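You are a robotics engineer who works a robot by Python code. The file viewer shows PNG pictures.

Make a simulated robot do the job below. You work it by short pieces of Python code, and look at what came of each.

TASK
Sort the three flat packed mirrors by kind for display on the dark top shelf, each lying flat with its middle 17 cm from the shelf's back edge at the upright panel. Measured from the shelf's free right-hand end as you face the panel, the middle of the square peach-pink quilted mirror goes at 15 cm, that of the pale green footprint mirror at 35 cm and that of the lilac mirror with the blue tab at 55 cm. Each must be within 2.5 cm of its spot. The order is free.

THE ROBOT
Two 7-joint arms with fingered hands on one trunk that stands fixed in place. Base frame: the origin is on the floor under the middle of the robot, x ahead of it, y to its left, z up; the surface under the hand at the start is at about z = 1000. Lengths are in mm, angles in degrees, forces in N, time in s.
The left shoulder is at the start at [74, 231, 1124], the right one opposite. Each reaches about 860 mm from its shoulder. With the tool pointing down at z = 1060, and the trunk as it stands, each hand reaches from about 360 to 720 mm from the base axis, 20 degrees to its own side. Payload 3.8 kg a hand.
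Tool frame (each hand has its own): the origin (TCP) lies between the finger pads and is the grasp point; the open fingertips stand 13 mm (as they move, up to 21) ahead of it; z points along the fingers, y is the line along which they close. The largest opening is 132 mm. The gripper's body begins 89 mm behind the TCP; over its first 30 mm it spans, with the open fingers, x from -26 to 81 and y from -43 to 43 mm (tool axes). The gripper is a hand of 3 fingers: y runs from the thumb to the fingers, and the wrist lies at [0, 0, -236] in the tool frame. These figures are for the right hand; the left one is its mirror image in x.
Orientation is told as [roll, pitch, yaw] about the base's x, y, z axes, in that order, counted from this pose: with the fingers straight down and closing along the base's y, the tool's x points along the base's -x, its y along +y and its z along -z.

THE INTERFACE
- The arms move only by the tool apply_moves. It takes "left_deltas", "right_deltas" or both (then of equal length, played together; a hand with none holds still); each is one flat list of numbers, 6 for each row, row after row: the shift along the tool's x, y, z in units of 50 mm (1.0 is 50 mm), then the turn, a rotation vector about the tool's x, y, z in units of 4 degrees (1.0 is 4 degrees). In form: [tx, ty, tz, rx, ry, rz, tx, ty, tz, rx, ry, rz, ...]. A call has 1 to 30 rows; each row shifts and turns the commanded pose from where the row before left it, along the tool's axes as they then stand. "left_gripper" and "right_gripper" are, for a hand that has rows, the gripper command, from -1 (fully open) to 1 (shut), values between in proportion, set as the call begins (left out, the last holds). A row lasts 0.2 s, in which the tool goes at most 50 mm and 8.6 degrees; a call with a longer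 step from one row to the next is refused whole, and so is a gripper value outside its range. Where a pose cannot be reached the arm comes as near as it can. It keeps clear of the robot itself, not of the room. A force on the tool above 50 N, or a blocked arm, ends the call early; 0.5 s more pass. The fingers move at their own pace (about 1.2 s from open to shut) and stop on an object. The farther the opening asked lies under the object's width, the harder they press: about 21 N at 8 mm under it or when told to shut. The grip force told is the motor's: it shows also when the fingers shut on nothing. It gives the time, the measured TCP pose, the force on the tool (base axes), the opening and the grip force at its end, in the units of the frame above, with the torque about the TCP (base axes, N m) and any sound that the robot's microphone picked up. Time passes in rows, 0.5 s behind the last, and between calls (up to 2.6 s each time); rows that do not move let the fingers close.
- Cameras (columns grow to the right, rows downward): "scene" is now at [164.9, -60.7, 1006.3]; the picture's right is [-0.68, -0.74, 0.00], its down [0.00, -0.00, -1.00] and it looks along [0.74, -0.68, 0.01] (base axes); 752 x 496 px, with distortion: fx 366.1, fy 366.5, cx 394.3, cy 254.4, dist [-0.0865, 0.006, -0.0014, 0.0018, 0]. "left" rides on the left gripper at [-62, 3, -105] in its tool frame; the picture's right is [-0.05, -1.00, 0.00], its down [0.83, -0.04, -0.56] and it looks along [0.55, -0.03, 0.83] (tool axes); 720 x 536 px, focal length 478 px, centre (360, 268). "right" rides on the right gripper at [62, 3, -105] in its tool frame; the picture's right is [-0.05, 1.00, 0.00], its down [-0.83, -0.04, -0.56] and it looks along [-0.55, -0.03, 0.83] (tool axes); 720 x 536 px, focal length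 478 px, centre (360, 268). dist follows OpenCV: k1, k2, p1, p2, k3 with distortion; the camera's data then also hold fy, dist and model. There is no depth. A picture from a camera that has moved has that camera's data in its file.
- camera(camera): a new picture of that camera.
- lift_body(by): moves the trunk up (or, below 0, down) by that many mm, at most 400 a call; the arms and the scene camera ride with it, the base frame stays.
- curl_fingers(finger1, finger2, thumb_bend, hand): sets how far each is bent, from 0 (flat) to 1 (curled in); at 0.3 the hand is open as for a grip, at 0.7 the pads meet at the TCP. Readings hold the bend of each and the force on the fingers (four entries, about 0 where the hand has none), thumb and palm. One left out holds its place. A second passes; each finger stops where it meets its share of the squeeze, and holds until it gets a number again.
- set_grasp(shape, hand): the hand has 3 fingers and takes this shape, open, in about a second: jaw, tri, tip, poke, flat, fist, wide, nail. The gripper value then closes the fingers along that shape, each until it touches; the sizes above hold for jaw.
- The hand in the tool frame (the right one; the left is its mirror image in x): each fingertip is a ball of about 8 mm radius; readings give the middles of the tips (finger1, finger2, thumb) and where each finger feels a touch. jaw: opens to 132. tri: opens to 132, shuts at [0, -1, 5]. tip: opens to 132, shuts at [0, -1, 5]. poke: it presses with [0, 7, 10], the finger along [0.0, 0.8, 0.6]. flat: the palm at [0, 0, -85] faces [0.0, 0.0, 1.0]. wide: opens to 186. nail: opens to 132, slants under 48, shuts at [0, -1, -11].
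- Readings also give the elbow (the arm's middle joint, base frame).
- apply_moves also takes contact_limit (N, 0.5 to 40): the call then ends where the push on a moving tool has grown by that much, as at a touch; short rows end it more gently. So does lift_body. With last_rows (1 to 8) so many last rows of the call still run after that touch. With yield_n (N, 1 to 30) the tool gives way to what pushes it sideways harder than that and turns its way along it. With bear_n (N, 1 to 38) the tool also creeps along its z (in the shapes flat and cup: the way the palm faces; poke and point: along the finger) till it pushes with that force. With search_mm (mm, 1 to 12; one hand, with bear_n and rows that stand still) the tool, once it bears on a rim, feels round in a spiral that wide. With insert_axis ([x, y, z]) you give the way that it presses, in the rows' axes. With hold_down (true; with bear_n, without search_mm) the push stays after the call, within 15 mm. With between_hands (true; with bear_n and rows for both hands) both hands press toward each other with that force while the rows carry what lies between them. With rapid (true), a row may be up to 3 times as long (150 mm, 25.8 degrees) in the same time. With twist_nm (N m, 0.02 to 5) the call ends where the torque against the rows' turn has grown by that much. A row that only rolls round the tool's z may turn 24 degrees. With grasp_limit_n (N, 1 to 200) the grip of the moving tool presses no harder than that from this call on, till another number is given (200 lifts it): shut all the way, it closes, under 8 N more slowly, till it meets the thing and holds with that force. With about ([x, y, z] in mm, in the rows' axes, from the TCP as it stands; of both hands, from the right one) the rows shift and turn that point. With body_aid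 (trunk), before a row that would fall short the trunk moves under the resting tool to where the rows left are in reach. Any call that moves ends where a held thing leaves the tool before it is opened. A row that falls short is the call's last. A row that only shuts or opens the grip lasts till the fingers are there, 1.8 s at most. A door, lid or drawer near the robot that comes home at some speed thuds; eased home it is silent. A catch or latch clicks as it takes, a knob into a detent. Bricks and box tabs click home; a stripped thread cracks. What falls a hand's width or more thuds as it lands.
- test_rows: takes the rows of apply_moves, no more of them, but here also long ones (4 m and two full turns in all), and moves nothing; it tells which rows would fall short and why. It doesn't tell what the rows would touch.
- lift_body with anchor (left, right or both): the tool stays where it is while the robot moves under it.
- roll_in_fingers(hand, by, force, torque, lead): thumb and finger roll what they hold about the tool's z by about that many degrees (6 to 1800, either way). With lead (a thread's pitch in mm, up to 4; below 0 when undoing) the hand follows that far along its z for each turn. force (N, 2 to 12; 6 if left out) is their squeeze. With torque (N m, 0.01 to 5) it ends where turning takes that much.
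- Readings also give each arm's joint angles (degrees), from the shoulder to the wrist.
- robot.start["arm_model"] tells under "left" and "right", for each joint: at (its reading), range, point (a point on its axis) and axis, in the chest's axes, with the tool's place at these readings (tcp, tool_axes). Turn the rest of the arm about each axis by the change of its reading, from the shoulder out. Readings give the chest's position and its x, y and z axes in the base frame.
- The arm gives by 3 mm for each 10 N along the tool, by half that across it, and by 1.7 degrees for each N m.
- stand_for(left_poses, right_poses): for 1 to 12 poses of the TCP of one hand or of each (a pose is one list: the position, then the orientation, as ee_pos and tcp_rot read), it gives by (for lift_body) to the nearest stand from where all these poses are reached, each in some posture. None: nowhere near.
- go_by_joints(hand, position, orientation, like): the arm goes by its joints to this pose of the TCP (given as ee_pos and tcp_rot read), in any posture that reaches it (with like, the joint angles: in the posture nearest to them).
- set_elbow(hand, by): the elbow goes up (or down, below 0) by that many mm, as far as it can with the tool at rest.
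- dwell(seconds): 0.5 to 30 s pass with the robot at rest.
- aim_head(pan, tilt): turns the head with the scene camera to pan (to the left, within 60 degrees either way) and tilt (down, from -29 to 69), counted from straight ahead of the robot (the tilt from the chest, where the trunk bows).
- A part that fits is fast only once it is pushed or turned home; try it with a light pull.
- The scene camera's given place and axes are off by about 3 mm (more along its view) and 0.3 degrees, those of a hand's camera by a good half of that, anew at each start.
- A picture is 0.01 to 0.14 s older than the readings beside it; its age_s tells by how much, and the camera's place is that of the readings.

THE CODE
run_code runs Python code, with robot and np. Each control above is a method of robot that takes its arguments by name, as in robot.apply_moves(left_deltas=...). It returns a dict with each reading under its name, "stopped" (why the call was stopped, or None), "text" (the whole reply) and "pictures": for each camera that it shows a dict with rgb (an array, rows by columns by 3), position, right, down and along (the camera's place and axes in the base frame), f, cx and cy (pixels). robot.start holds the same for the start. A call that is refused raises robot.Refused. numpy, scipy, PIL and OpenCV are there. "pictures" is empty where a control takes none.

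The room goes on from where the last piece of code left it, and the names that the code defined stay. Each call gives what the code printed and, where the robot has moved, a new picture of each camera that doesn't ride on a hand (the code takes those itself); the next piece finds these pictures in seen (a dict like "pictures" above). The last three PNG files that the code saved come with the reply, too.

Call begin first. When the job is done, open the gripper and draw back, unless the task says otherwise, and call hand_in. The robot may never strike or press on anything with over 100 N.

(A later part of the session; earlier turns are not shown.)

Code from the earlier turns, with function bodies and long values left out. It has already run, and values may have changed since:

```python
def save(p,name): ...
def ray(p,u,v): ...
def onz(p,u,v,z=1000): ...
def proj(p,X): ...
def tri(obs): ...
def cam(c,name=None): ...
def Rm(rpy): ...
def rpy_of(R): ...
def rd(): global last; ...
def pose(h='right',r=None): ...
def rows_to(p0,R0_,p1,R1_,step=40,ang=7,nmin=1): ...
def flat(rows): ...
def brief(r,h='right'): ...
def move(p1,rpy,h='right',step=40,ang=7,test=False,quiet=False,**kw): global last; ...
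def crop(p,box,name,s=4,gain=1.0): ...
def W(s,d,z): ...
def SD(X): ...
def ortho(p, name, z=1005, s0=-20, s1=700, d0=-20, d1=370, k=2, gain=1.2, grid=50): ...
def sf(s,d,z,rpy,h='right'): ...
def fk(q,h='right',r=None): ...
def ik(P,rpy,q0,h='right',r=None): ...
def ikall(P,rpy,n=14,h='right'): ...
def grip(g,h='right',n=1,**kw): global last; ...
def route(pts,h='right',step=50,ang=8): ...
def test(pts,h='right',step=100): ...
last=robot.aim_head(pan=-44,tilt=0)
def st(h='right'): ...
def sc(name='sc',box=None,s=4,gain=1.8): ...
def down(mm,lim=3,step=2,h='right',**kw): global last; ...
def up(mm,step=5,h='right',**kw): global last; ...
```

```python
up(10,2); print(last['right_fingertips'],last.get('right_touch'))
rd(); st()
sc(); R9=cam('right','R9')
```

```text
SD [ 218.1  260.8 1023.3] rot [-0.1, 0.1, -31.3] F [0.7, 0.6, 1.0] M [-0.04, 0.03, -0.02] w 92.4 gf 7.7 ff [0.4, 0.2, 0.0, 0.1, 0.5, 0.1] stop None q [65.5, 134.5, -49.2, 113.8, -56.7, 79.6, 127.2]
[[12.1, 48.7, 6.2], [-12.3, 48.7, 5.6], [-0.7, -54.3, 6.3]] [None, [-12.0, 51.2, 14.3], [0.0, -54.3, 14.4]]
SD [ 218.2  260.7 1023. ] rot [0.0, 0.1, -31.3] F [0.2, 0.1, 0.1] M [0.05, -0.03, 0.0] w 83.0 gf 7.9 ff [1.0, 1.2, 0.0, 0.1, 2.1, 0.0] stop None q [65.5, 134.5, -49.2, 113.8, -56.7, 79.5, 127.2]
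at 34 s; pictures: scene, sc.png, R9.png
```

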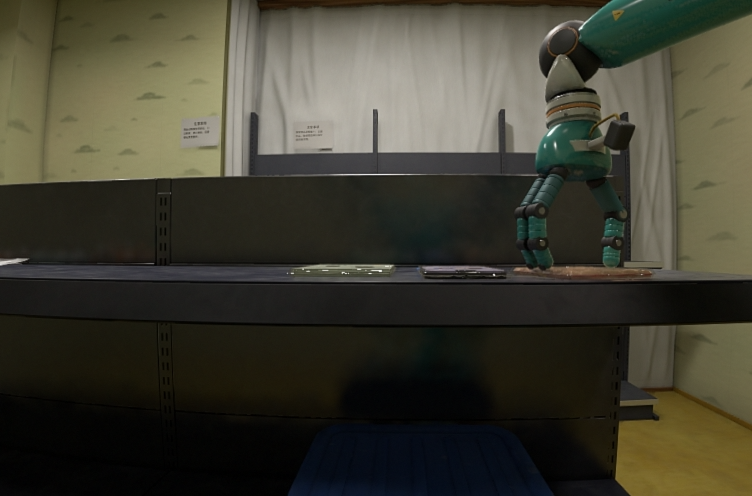

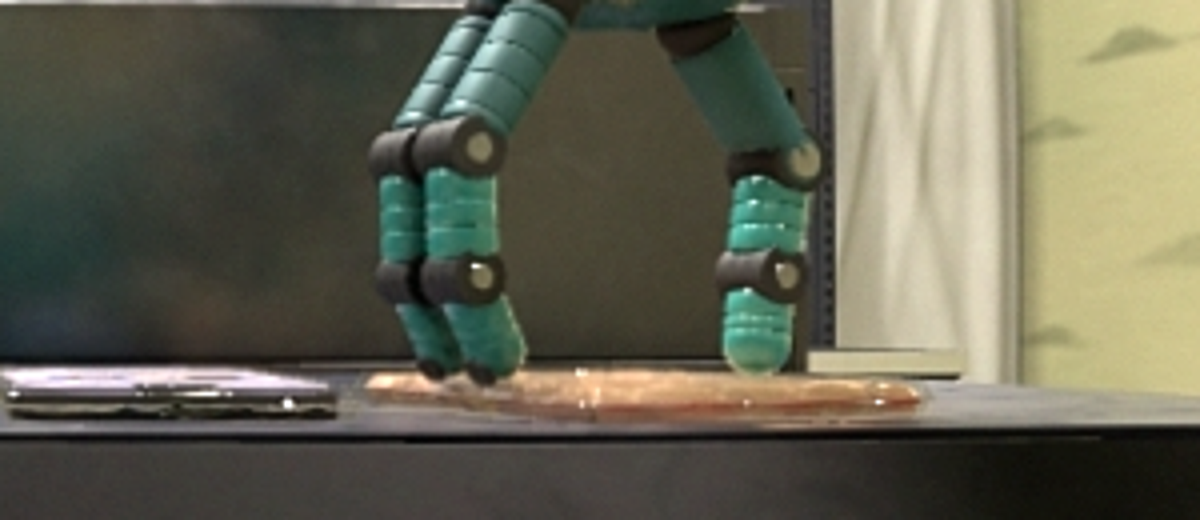

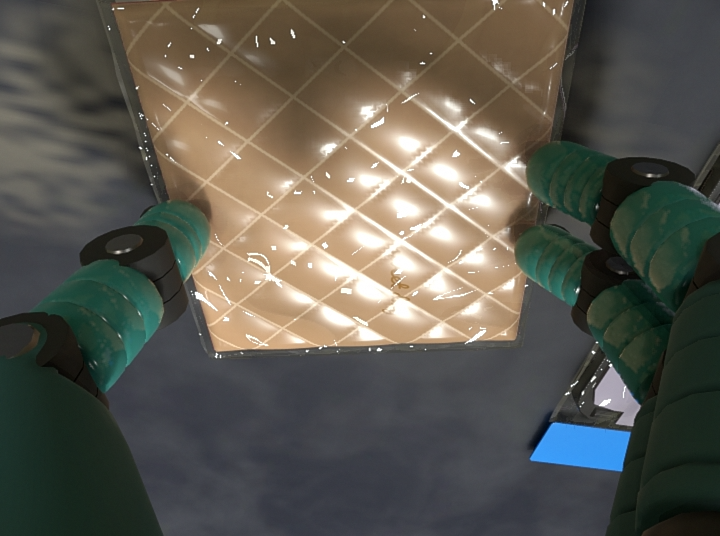

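```python
up(12,4)
grip(-0.05,n=4,grasp_limit_n=200); st()
move(W(218.5,262,1030),[0,0,-31.4],quiet=True); st()
down(14,3,1.5); print(last['right_fingertips'],last.get('right_touch'))
A=cam('right','A')
def slide(s,d,yaw,N=4,step=5,ang=1.5,h='right'):
    global last
    p0,R0_=pose(h); p1=W(s,d,p0[2])
    rows=rows_to(p0,R0_,p1,Rm([0,0,yaw]),step,ang)
    for i in range(0,len(rows),30):
        last=robot.apply_moves(**{h+'_deltas':flat(rows[i:i+30])},bear_n=N); st(h)
        if last['stopped']: break
    return last
last=robot.apply_moves(right_deltas=[0.]*18,bear_n=4); st()
slide(208,246,-33.5); print(last['text'][-500:])
B=cam('right','B'); sc();
```

```text
SD [ 217.9  261.5 1027.1] rot [-0.1, 0.1, -31.3] F [-0.3, -0.7, -0.7] M [0.02, 0.01, 0.0] w 67.2 gf 4.5 ff [0.0, 0.0, 0.0, 0.1, 0.0, 0.0] stop stopped in row 3 (right hand): the held thing left the tool; the commanded pose is now the measured one q [65.5, 134.6, -48.6, 113.4, -56.3, 80.3, 127.1]
SD [ 218.   261.6 1027. ] rot [-0.1, 0.1, -31.3] F [-0.4, -0.5, 0.0] M [0.0, 0.0, 0.01] w 68.8 gf 0.2 ff [0.1, 0.0, 0.1, 0.1, 0.1, 0.1] stop None q [65.5, 134.6, -48.6, 113.4, -56.3, 80.3, 127.1]
SD [ 218.   261.2 1029.9] rot [-0.1, 0.1, -31.3] F [0.1, -0.3, 0.2] M [0.0, 0.02, -0.01] w 68.8 gf 0.0 ff [0.1, 0.0, 0.1, 0.0, 0.1, 0.0] stop None q [65.6, 134.8, -48.3, 113.3, -56.1, 80.6, 127.1]
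SD [ 219.1  262.1 1023.3] rot [0.0, 0.2, -31.3] F [0.0, -0.3, -0.2] M [0.05, 0.0, -0.01] w 69.0 gf 0.1 ff [0.2, 0.1, 0.0, 0.0, 0.0, 0.0] stop stopped in row 7 (right hand): the force on the tool changed by as much as was asked; the commanded pose now lies on the row's line, as far along as the tool got q [65.2, 134.7, -49.0, 113.8, -56.4, 79.4, 127.1]
[[12.0, 42.5, 5.7], [-12.6, 43.1, 5.1], [0.0, -44.2, 3.6]] None
SD [ 219.5  262.2 1022.8] rot [0.4, 0.0, -31.2] F [-1.4, -0.9, 5.4] M [0.14, -0.13, 0.02] w 68.8 gf 0.1 ff [2.3, 2.1, 0.0, 0.1, 0.0, 0.1] stop None q [65.3, 134.7, -49.2, 113.9, -56.3, 79.1, 127.0]
SD [ 208.9  246.4 1023.4] rot [0.3, 0.1, -33.4] F [0.6, 1.1, 5.2] M [0.19, -0.15, 0.03] w 70.2 gf 0.1 ff [2.8, 2.1, 0.0, 0.1, 0.0, 0.1] stop None q [64.4, 134.1, -50.1, 110.1, -56.3, 79.6, 125.8]
right_fingertips: [[12.0, 42.5, 5.7], [-11.8, 42.9, 4.9], [0.0, -44.2, 3.6]]
right_touch: [[10.9, 44.9, 14.9], [-11.5, 45.5, 14.6], -]
right_joint angles: [64.4, 134.1, -50.1, 110.1, -56.3, 79.6, 125.8]
right_elbow: [27.8, -503.6, 1297.1]
right joints allow a turn about the tool's z of: [60.0, -300.0]
trunk travel left (down, up): [-415.0, 67.0]
chest position: [27.6, 0.2, 1117.5]
chest axes: [[0.9293, -0.0001, -0.3693], [0.0, 1.0, -0.0003], [0.3693, 0.0002, 0.9293]]
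head pan, tilt: [-44.1, 0.1]
at 41 s; pictures: scene, A.png, B.png, sc.png
```

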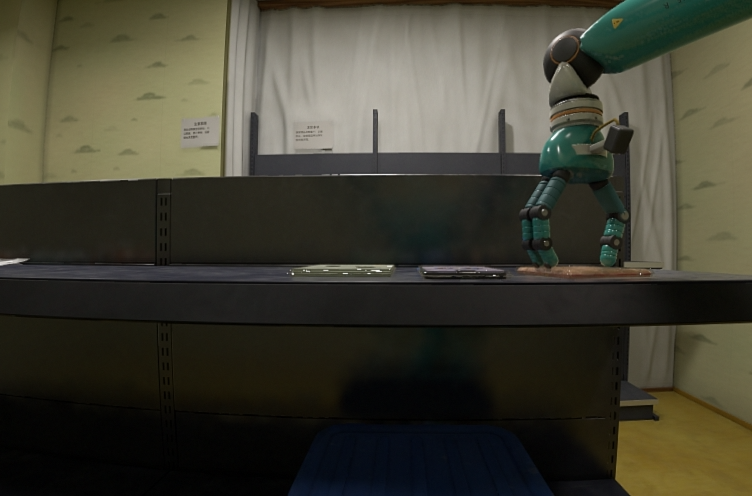

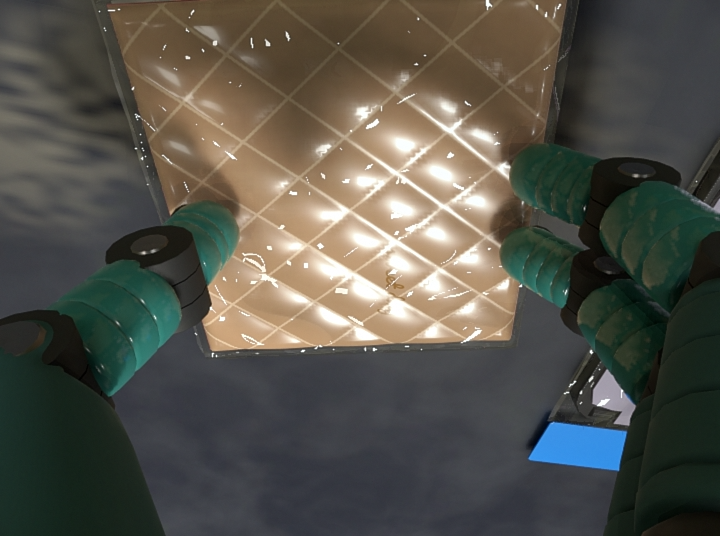

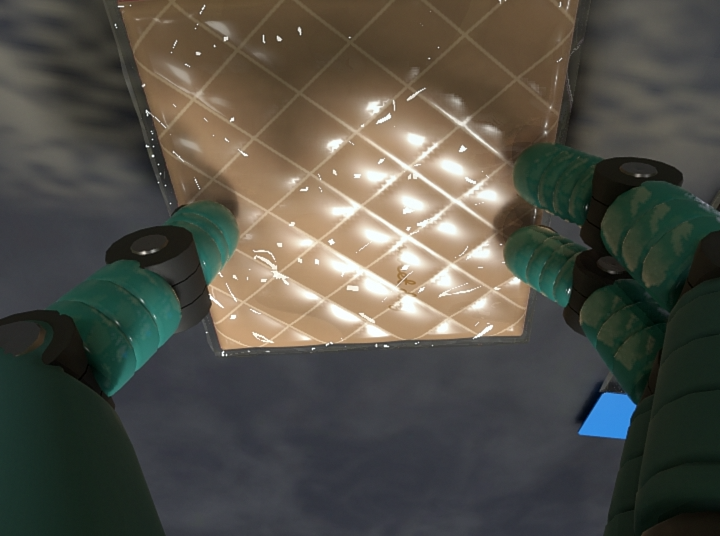

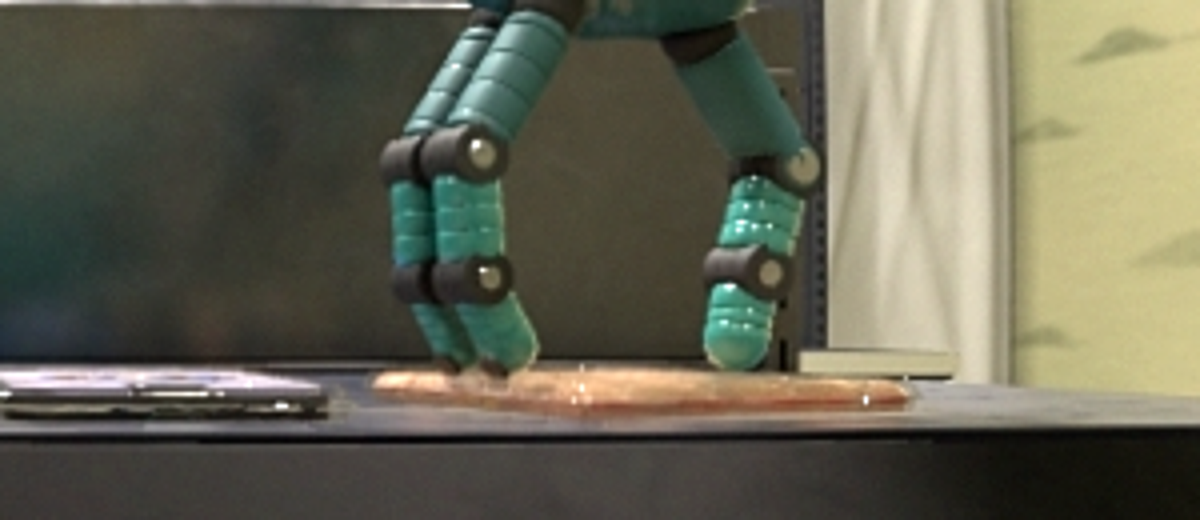

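```python
def slide(s,d,yaw,roll=0,pitch=0,N=4,step=5,ang=1.5,h='right'):
    global last
    p0,R0_=pose(h); p1=W(s,d,p0[2])
    rows=rows_to(p0,R0_,p1,Rm([roll,pitch,yaw]),step,ang)
    for i in range(0,len(rows),30):
        last=robot.apply_moves(**{h+'_deltas':flat(rows[i:i+30])},bear_n=N); st(h)
        if last['stopped']: break
    return last
slide(208,245,-33.5,roll=1.6,ang=0.4); print(last.get('right_touch'))
slide(180,208,-39,roll=1.6); print(last.get('right_touch'))
B=cam('right','B'); ortho(B,'o5',z=1007,s0=50,s1=450,d0=50,d1=370,k=3);
```

```text
SD [ 206.3  244.6 1022.4] rot [0.9, -0.2, -33.9] F [0.6, 0.8, 2.1] M [-0.08, 0.07, -0.01] w 68.1 gf 0.1 ff [0.2, 0.0, 0.1, 0.0, 2.2, 0.0] stop None q [64.6, 134.5, -50.9, 109.8, -55.9, 78.8, 125.3]
[None, None, [1.1, -49.4, 13.3]]
SD [ 181.1  208.2 1022.6] rot [1.8, 0.1, -38.6] F [0.0, -0.9, 2.4] M [0.05, -0.03, -0.01] w 68.8 gf 0.1 ff [1.4, 0.9, 0.0, 0.0, 0.8, 0.0] stop None q [63.0, 132.4, -53.3, 100.4, -55.3, 79.6, 121.6]
[[11.4, 44.8, 14.8], [-12.3, 44.1, 13.6], [0.7, -44.4, 11.8]]
at 44 s; pictures: scene, B.png, o5.png
```

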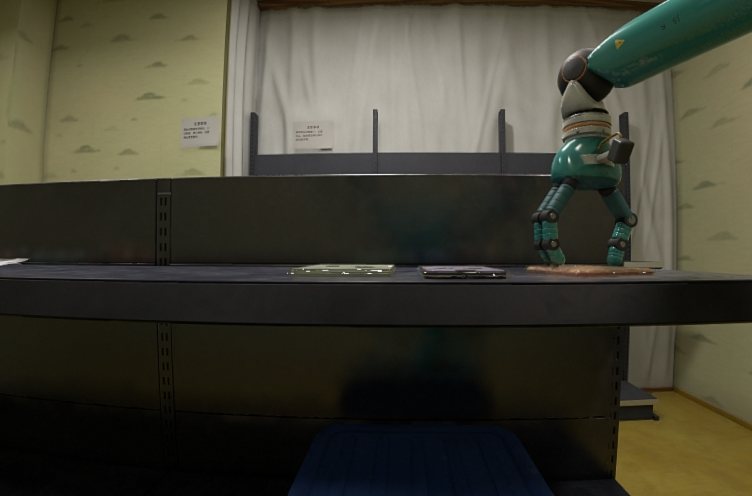

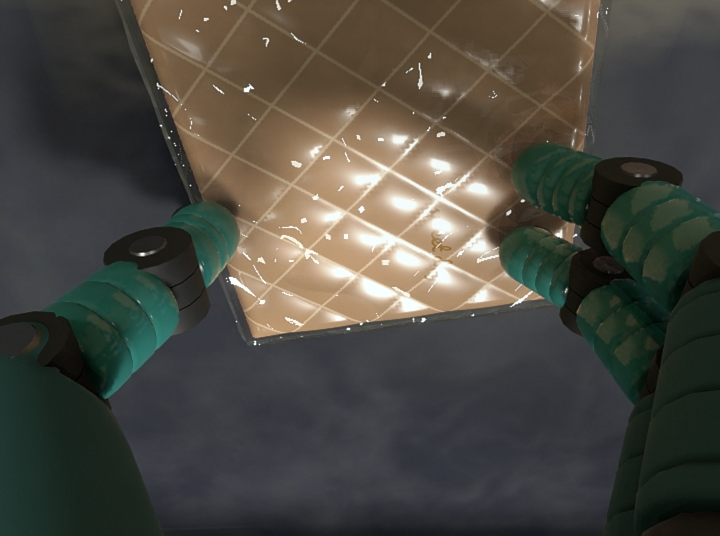

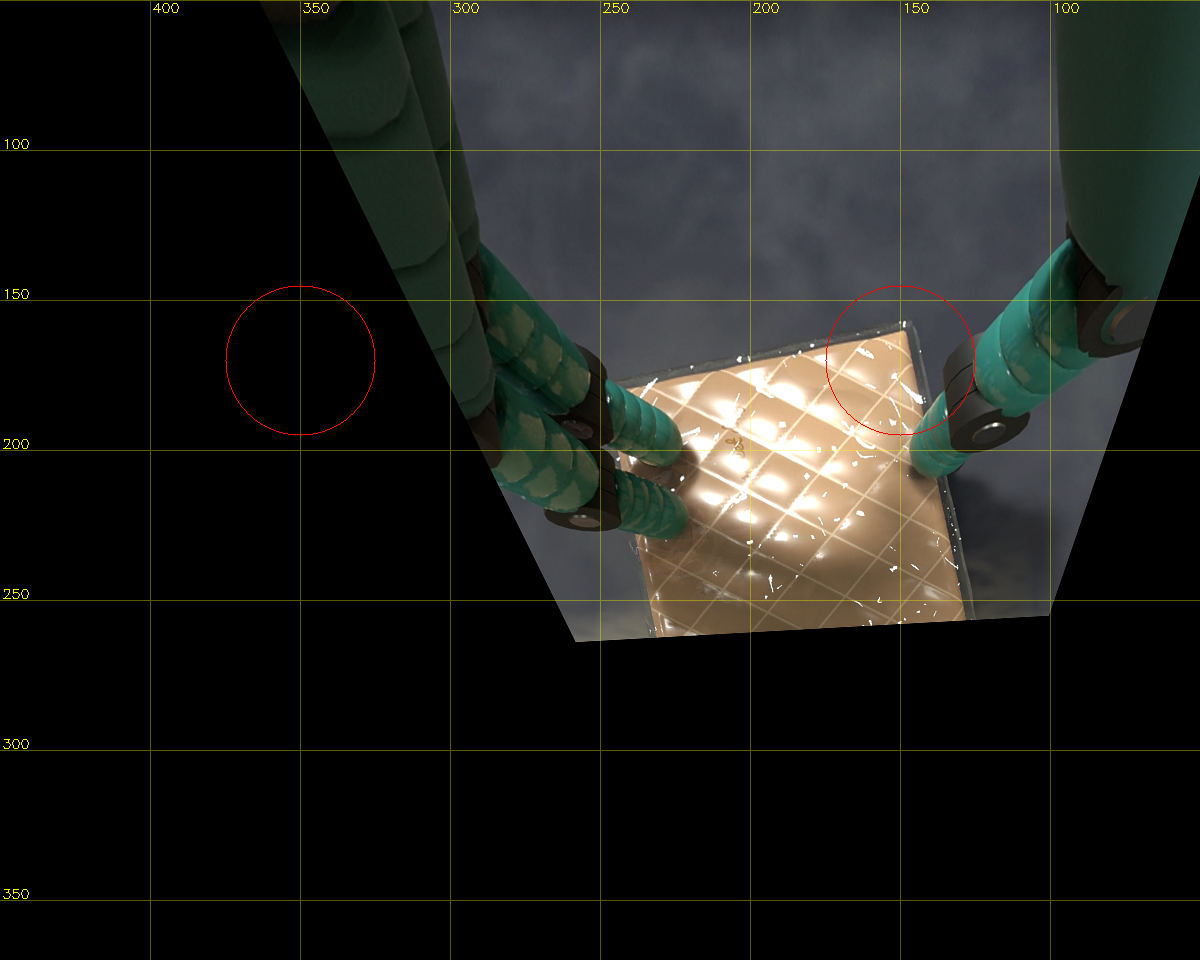

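```python
up(10,4)
grip(0.15,n=3); 
move(W(188.6,220,1030),[1.5,0,-34],quiet=True); st()
down(14,3,1.5)
last=robot.apply_moves(right_deltas=[0.]*24,bear_n=6); st(); print(last.get('right_touch'))
slide(165,190,-40,roll=1.5,N=6,step=3,ang=1); print(last.get('right_touch'))
B=cam('right','B'); ortho(B,'o5',z=1007,s0=50,s1=450,d0=50,d1=370,k=3);
```

```text
SD [ 179.1  206.1 1030.5] rot [1.7, 0.0, -38.5] F [0.1, 0.4, 0.4] M [0.02, 0.01, -0.01] w 69.8 gf 0.1 ff [0.1, 0.0, 0.1, 0.1, 0.0, 0.0] stop None q [63.0, 132.8, -52.3, 99.9, -54.9, 80.8, 121.5]
SD [ 189.2  220.8 1029.8] rot [1.6, 0.0, -34.5] F [0.7, -0.4, -0.2] M [0.03, -0.01, -0.02] w 55.6 gf 0.1 ff [0.1, 0.1, 0.0, 0.0, 0.0, 0.0] stop None q [63.6, 133.8, -51.9, 103.4, -54.8, 80.2, 120.0]
SD [ 189.8  221.7 1023.5] rot [1.6, 0.0, -34.5] F [-0.4, -0.5, 1.6] M [-0.07, 0.05, 0.0] w 55.5 gf 0.0 ff [0.1, 0.0, 0.0, 0.1, 1.5, 0.1] stop stopped in row 7 (right hand): the force on the tool changed by as much as was asked; the commanded pose now lies on the row's line, as far along as the tool got q [63.2, 133.6, -52.2, 104.0, -55.0, 79.2, 120.4]
SD [ 190.5  221.  1023.7] rot [1.3, -0.1, -34.8] F [0.1, 0.2, 4.5] M [-0.17, 0.1, 0.02] w 55.7 gf 0.0 ff [0.0, 0.0, 0.0, 0.0, 5.0, 0.0] stop None q [63.1, 133.6, -52.1, 104.2, -55.3, 79.1, 120.7]
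[None, None, [1.6, -40.5, 14.0]]
SD [ 165.   190.3 1023. ] rot [1.2, 0.3, -39.4] F [0.2, 0.9, 6.6] M [-0.18, 0.12, -0.02] w 56.1 gf 0.1 ff [0.0, 0.1, 0.0, 0.0, 6.0, 0.1] stop None q [61.0, 131.2, -53.0, 95.5, -55.4, 80.8, 118.7]
[None, None, [-0.6, -41.4, 13.7]]
at 54 s; pictures: scene, B.png, o5.png
```

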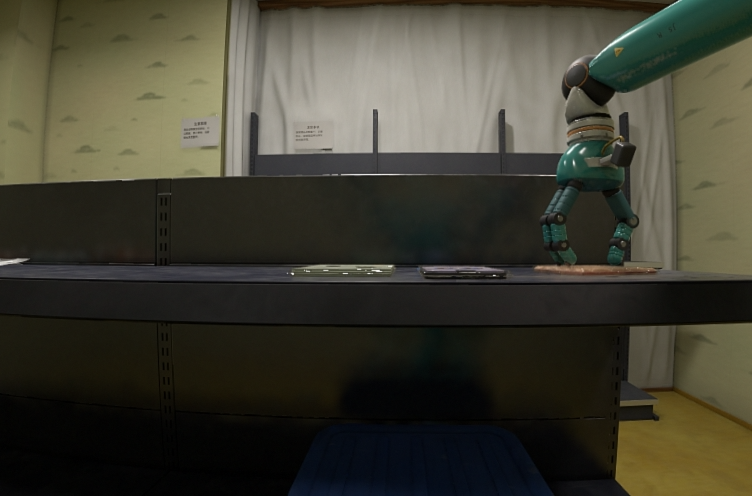

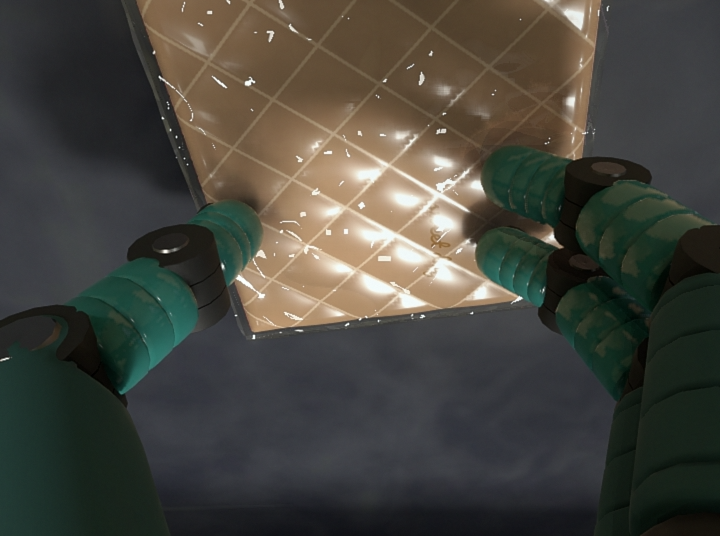

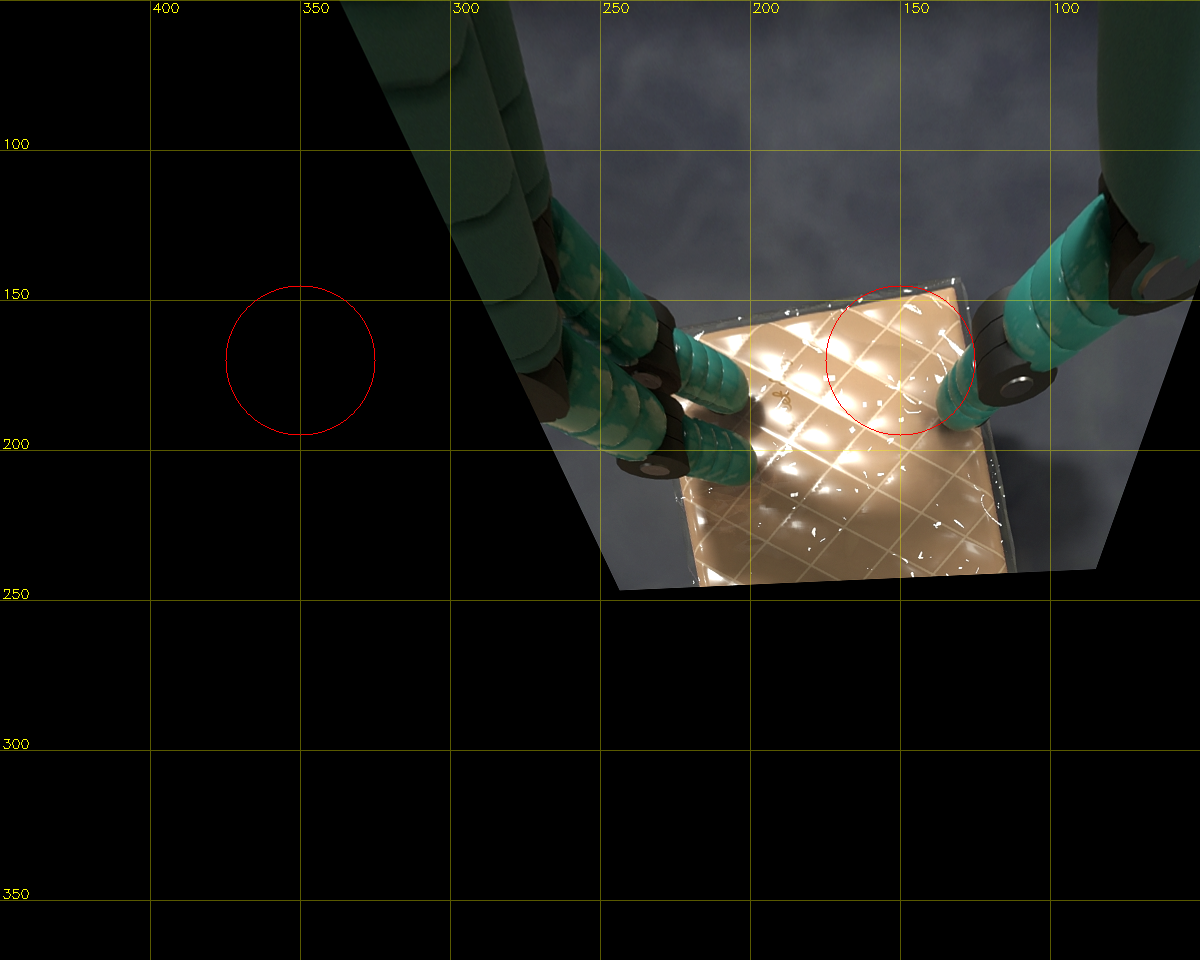

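```python
up(45,9)
last=robot.set_grasp(shape='flat',hand='right'); st(); print(last['right_fingertips'],last['right_bend'])
sc(); B=cam('right','B'); ortho(B,'o5',z=1007,s0=50,s1=450,d0=50,d1=370,k=3);
```

```text
SD [ 165.2  189.8 1066.8] rot [1.4, 0.3, -39.4] F [-0.2, -0.1, -0.9] M [0.0, -0.01, 0.02] w 56.1 gf 0.0 ff [0.0, 0.0, 0.0, 0.0, 0.0, 0.0] stop None q [60.6, 131.6, -46.8, 91.0, -54.3, 88.1, 118.1]
SD [ 165.2  189.8 1066.4] rot [1.4, 0.3, -39.3] F [-0.1, -0.5, 0.4] M [-0.01, 0.0, -0.01] w 0.1 gf 0.0 ff [0.0, 0.1, 0.0, 0.0, 0.1, 0.0] stop None q [60.6, 131.6, -46.9, 91.0, -54.3, 88.1, 118.1]
[[12.2, 22.3, 15.9], [-11.5, 22.5, 15.8], [0.3, 21.6, 2.3]] [0.57, 0.57, 0.19]
at 56 s; pictures: scene, sc.png, B.png, o5.png
```

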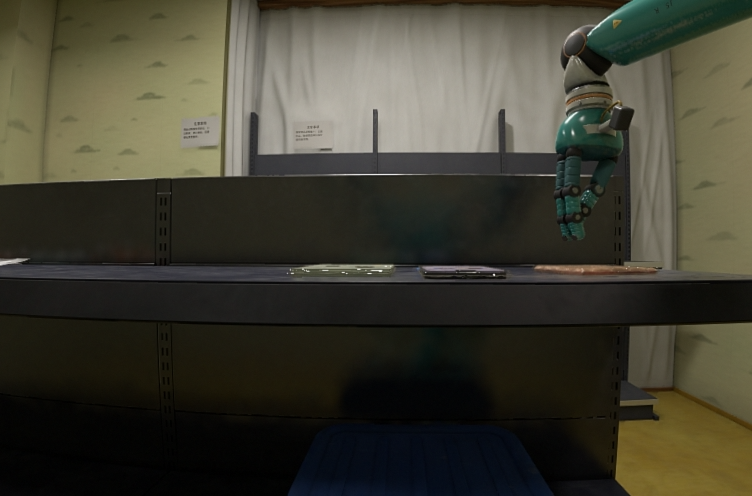

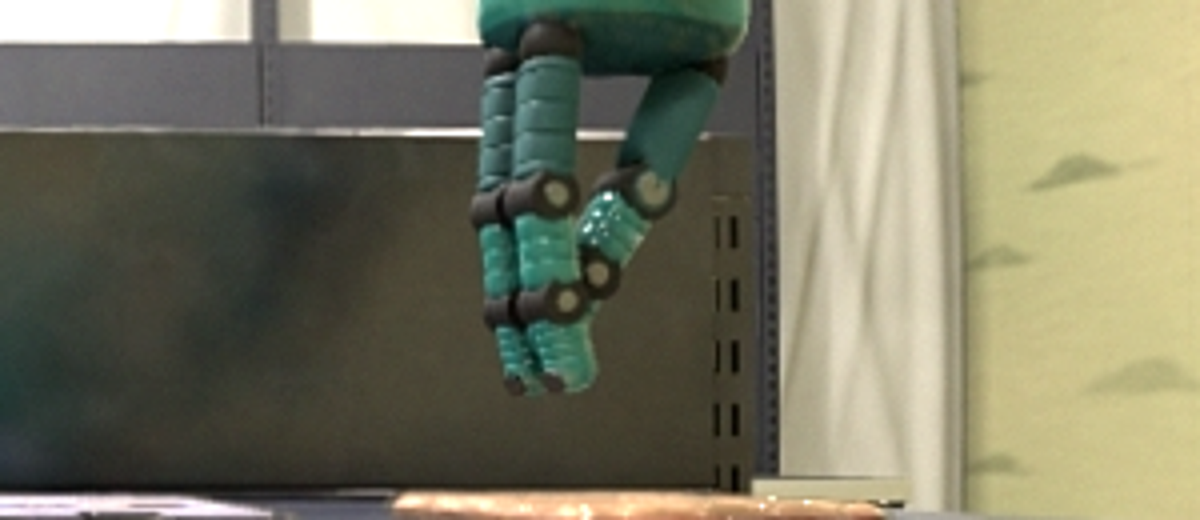

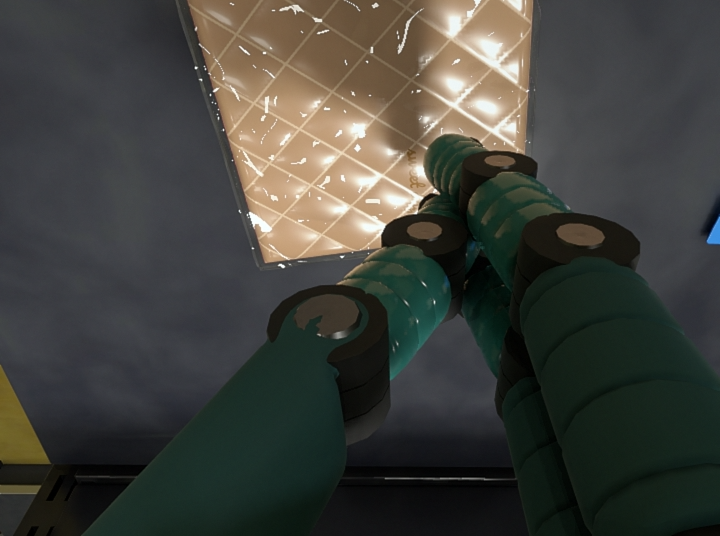

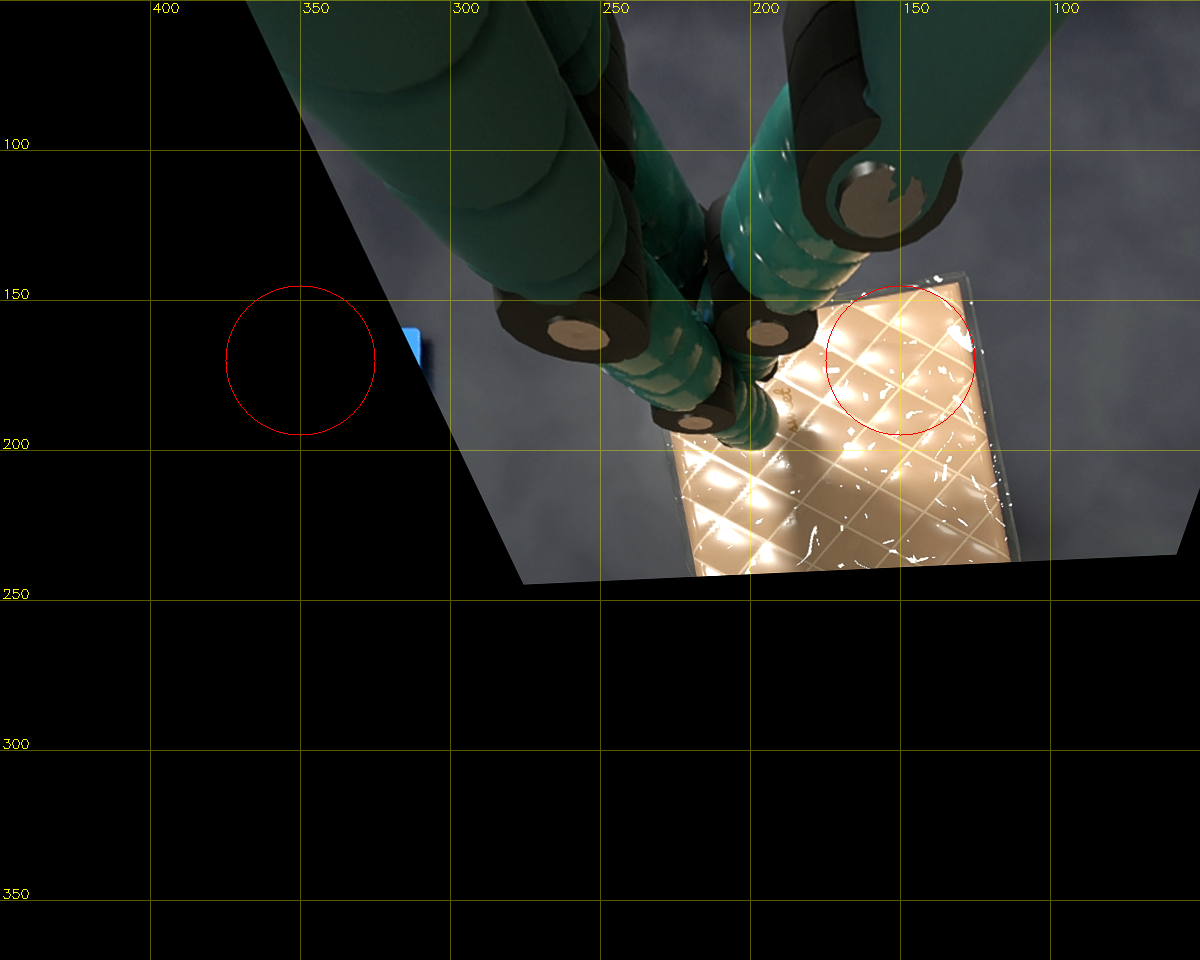

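```python
last=robot.set_grasp(shape='jaw',hand='right')
grip(-0.87,n=2)
move(W(172.7,205,1030),[0.3,0,-35],step=20,quiet=True); st()
move(W(172.7,205,1028),[0.3,0,-35],step=20,quiet=True); st()
down(20,2.5,1.5); print(last.get('right_touch'))
last=robot.apply_moves(right_deltas=[0.]*6*8,right_gripper=-0.2,grasp_limit_n=4,bear_n=3); st(); print(last['right_fingertips'],last.get('right_touch'))
B=cam('right','B'); sc();
```

```text
SD [ 171.4  206.4 1030.8] rot [0.3, 0.0, -35.3] F [-1.0, 0.3, -1.0] M [0.0, -0.02, 0.0] w 122.9 gf 0.0 ff [0.1, 0.0, 0.0, 0.0, 0.1, 0.1] stop None q [60.7, 133.3, -51.5, 99.3, -55.1, 80.6, 117.4]
SD [ 172.1  203.9 1026.1] rot [0.3, 0.1, -34.8] F [-0.3, 0.7, -0.3] M [-0.01, 0.01, 0.05] w 122.9 gf 0.0 ff [0.0, 0.0, 0.1, 0.0, 0.0, 0.0] stop None q [60.5, 132.8, -51.5, 99.3, -55.4, 80.4, 117.0]
SD [ 172.9  202.4 1012.6] rot [0.2, 0.0, -34.8] F [-0.3, -0.5, 1.0] M [-0.02, 0.0, -0.01] w 122.5 gf 0.0 ff [0.0, 0.2, 0.0, 0.0, 0.6, 0.1] stop stopped in row 13 (right hand): the force on the tool changed by as much as was asked; the commanded pose now lies on the row's line, as far along as the tool got q [59.9, 132.5, -52.9, 100.5, -55.8, 77.9, 117.3]
[None, None, [0.2, -70.9, 12.2]]
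SD [ 173.4  202.5 1013.1] rot [0.7, -0.1, -34.9] F [0.3, -0.1, 2.4] M [0.12, -0.07, -0.01] w 98.5 gf 4.0 ff [4.3, 2.0, 0.0, 0.0, 4.2, 0.0] stop None q [60.1, 132.7, -53.2, 100.4, -55.4, 77.6, 117.0]
[[12.0, 56.0, 5.3], [-12.6, 56.0, 4.9], [0.3, -64.2, 4.0]] [[11.0, 55.6, 10.6], [-12.1, 49.4, 5.1], [-0.1, -56.9, 3.9]]
at 65 s; pictures: scene, B.png, sc.png
```

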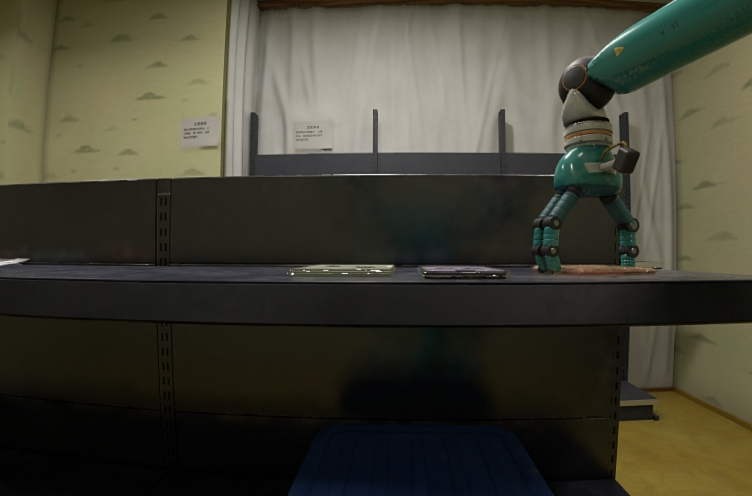

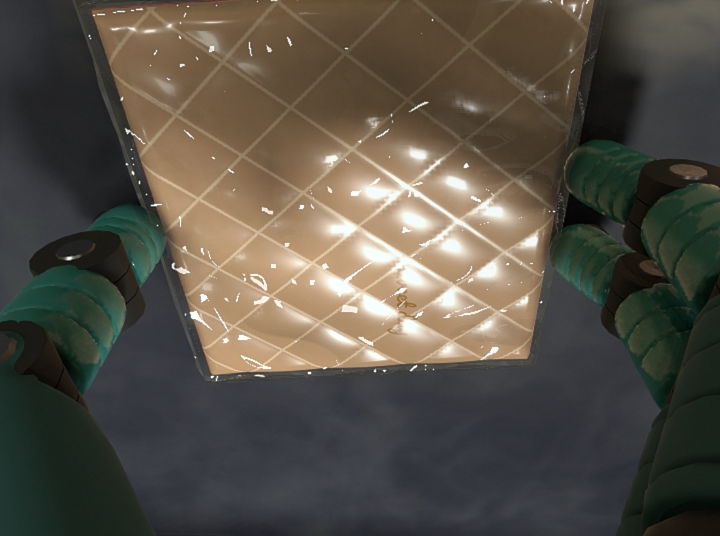

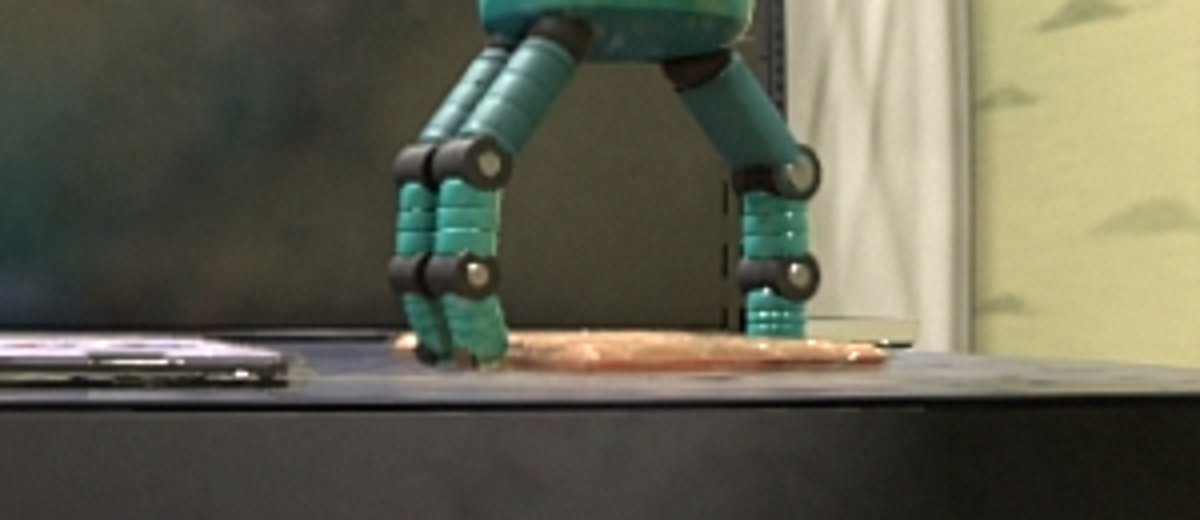

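```python
slide(153.5,169.5,-45,roll=0.7,N=3,step=3,ang=1); print(last['right_fingertips'],last.get('right_touch'))
B=cam('right','B'); ortho(B,'o5',z=1007,s0=50,s1=450,d0=50,d1=370,k=3);
```

```text
SD [ 153.9  172.2 1013. ] rot [0.6, 0.2, -44.8] F [-1.0, 3.1, 3.8] M [0.22, -0.14, 0.03] w 98.5 gf 4.4 ff [5.8, 2.2, 0.0, 0.0, 4.1, 0.0] stop None q [57.1, 129.3, -52.1, 91.1, -55.4, 79.8, 121.0]
[[12.0, 56.0, 5.3], [-12.6, 56.0, 4.9], [-0.2, -62.3, 3.8]] [[10.5, 56.7, 10.4], [-12.0, 50.7, 4.8], [-0.4, -56.9, 4.0]]
at 68 s; pictures: scene, B.png, o5.png
```

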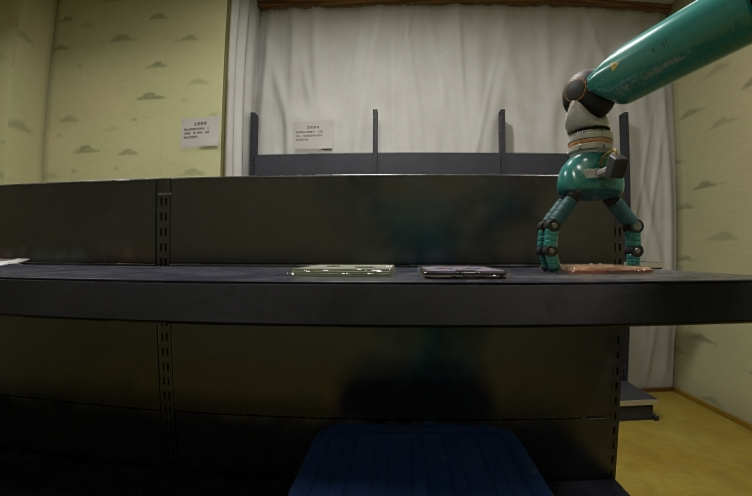

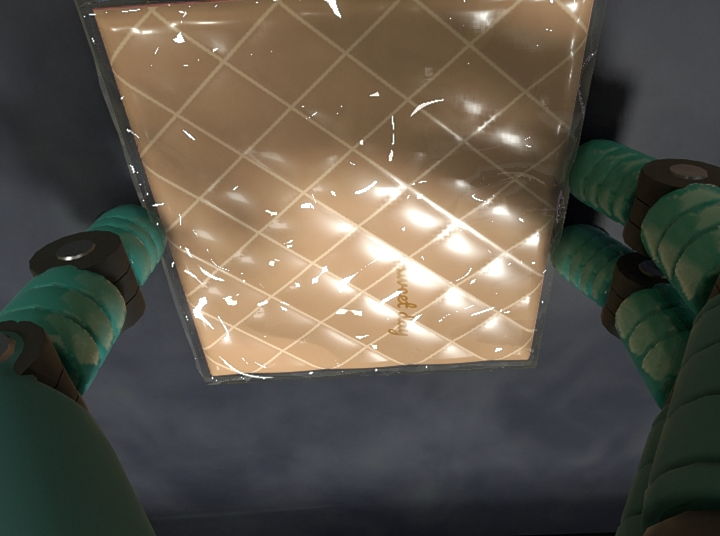

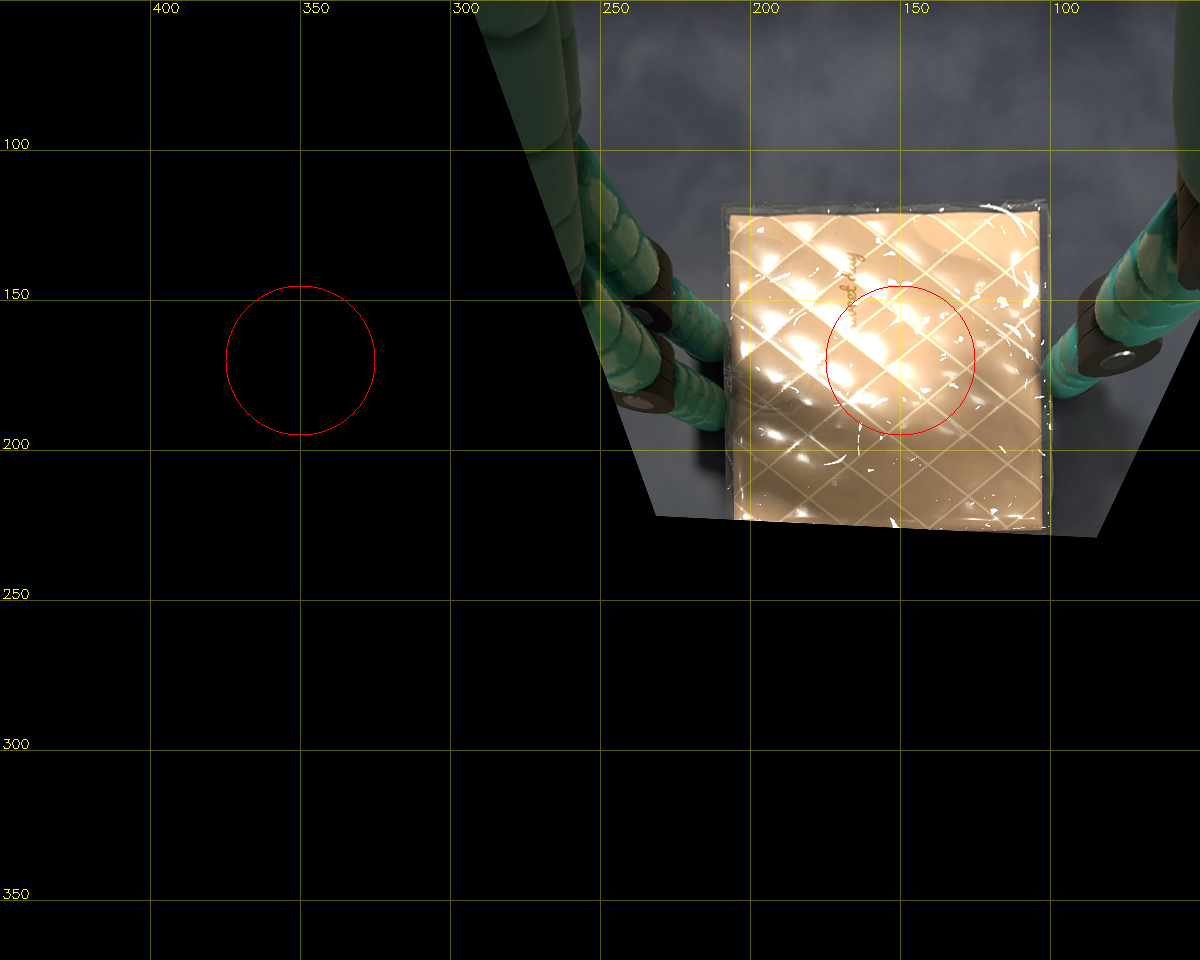

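```python
slide(149.5,167.5,-45.3,roll=0.7,N=3,step=2,ang=1)
def release(g,h='right'):
    global last
    last=robot.apply_moves(**{h+'_deltas':[0.]*6*3,h+'_gripper':g}); st(h)
    up(16,4,h); up(60,20,h)
release(-0.87)
B=cam('right','B'); ortho(B,'o5',z=1008,s0=0,s1=450,d0=-20,d1=370,k=2.5);
```

```text
SD [ 150.1  167.  1012.9] rot [0.9, -0.2, -45.3] F [1.2, 2.3, 4.2] M [0.08, 0.03, -0.02] w 98.5 gf 4.3 ff [4.6, 2.2, 0.0, 0.0, 6.0, 0.0] stop None q [57.0, 129.1, -52.5, 89.9, -55.4, 79.5, 120.4]
SD [ 149.8  167.1 1013.1] rot [0.8, -0.2, -45.3] F [-0.1, 0.6, 1.7] M [0.0, 0.04, 0.0] w 125.4 gf 0.2 ff [0.0, 0.0, 0.0, 0.1, 0.6, 0.0] stop None q [56.9, 129.2, -52.4, 90.1, -55.4, 79.5, 120.5]
SD [ 149.   166.3 1027.1] rot [0.9, -0.3, -45.3] F [0.1, 0.0, -0.3] M [0.01, -0.01, 0.0] w 123.2 gf 0.2 ff [0.0, 0.1, 0.0, 0.0, 0.0, 0.1] stop None q [56.9, 129.5, -50.7, 88.6, -55.1, 81.9, 120.1]
SD [ 148.3  166.3 1087. ] rot [0.9, -0.3, -45.3] F [0.1, -0.4, -0.8] M [-0.01, 0.05, 0.01] w 123.2 gf 0.2 ff [0.0, 0.1, 0.0, 0.0, 0.0, 0.0] stop None q [55.7, 129.6, -41.5, 82.0, -55.3, 92.1, 119.5]
at 73 s; pictures: scene, B.png, o5.png
```

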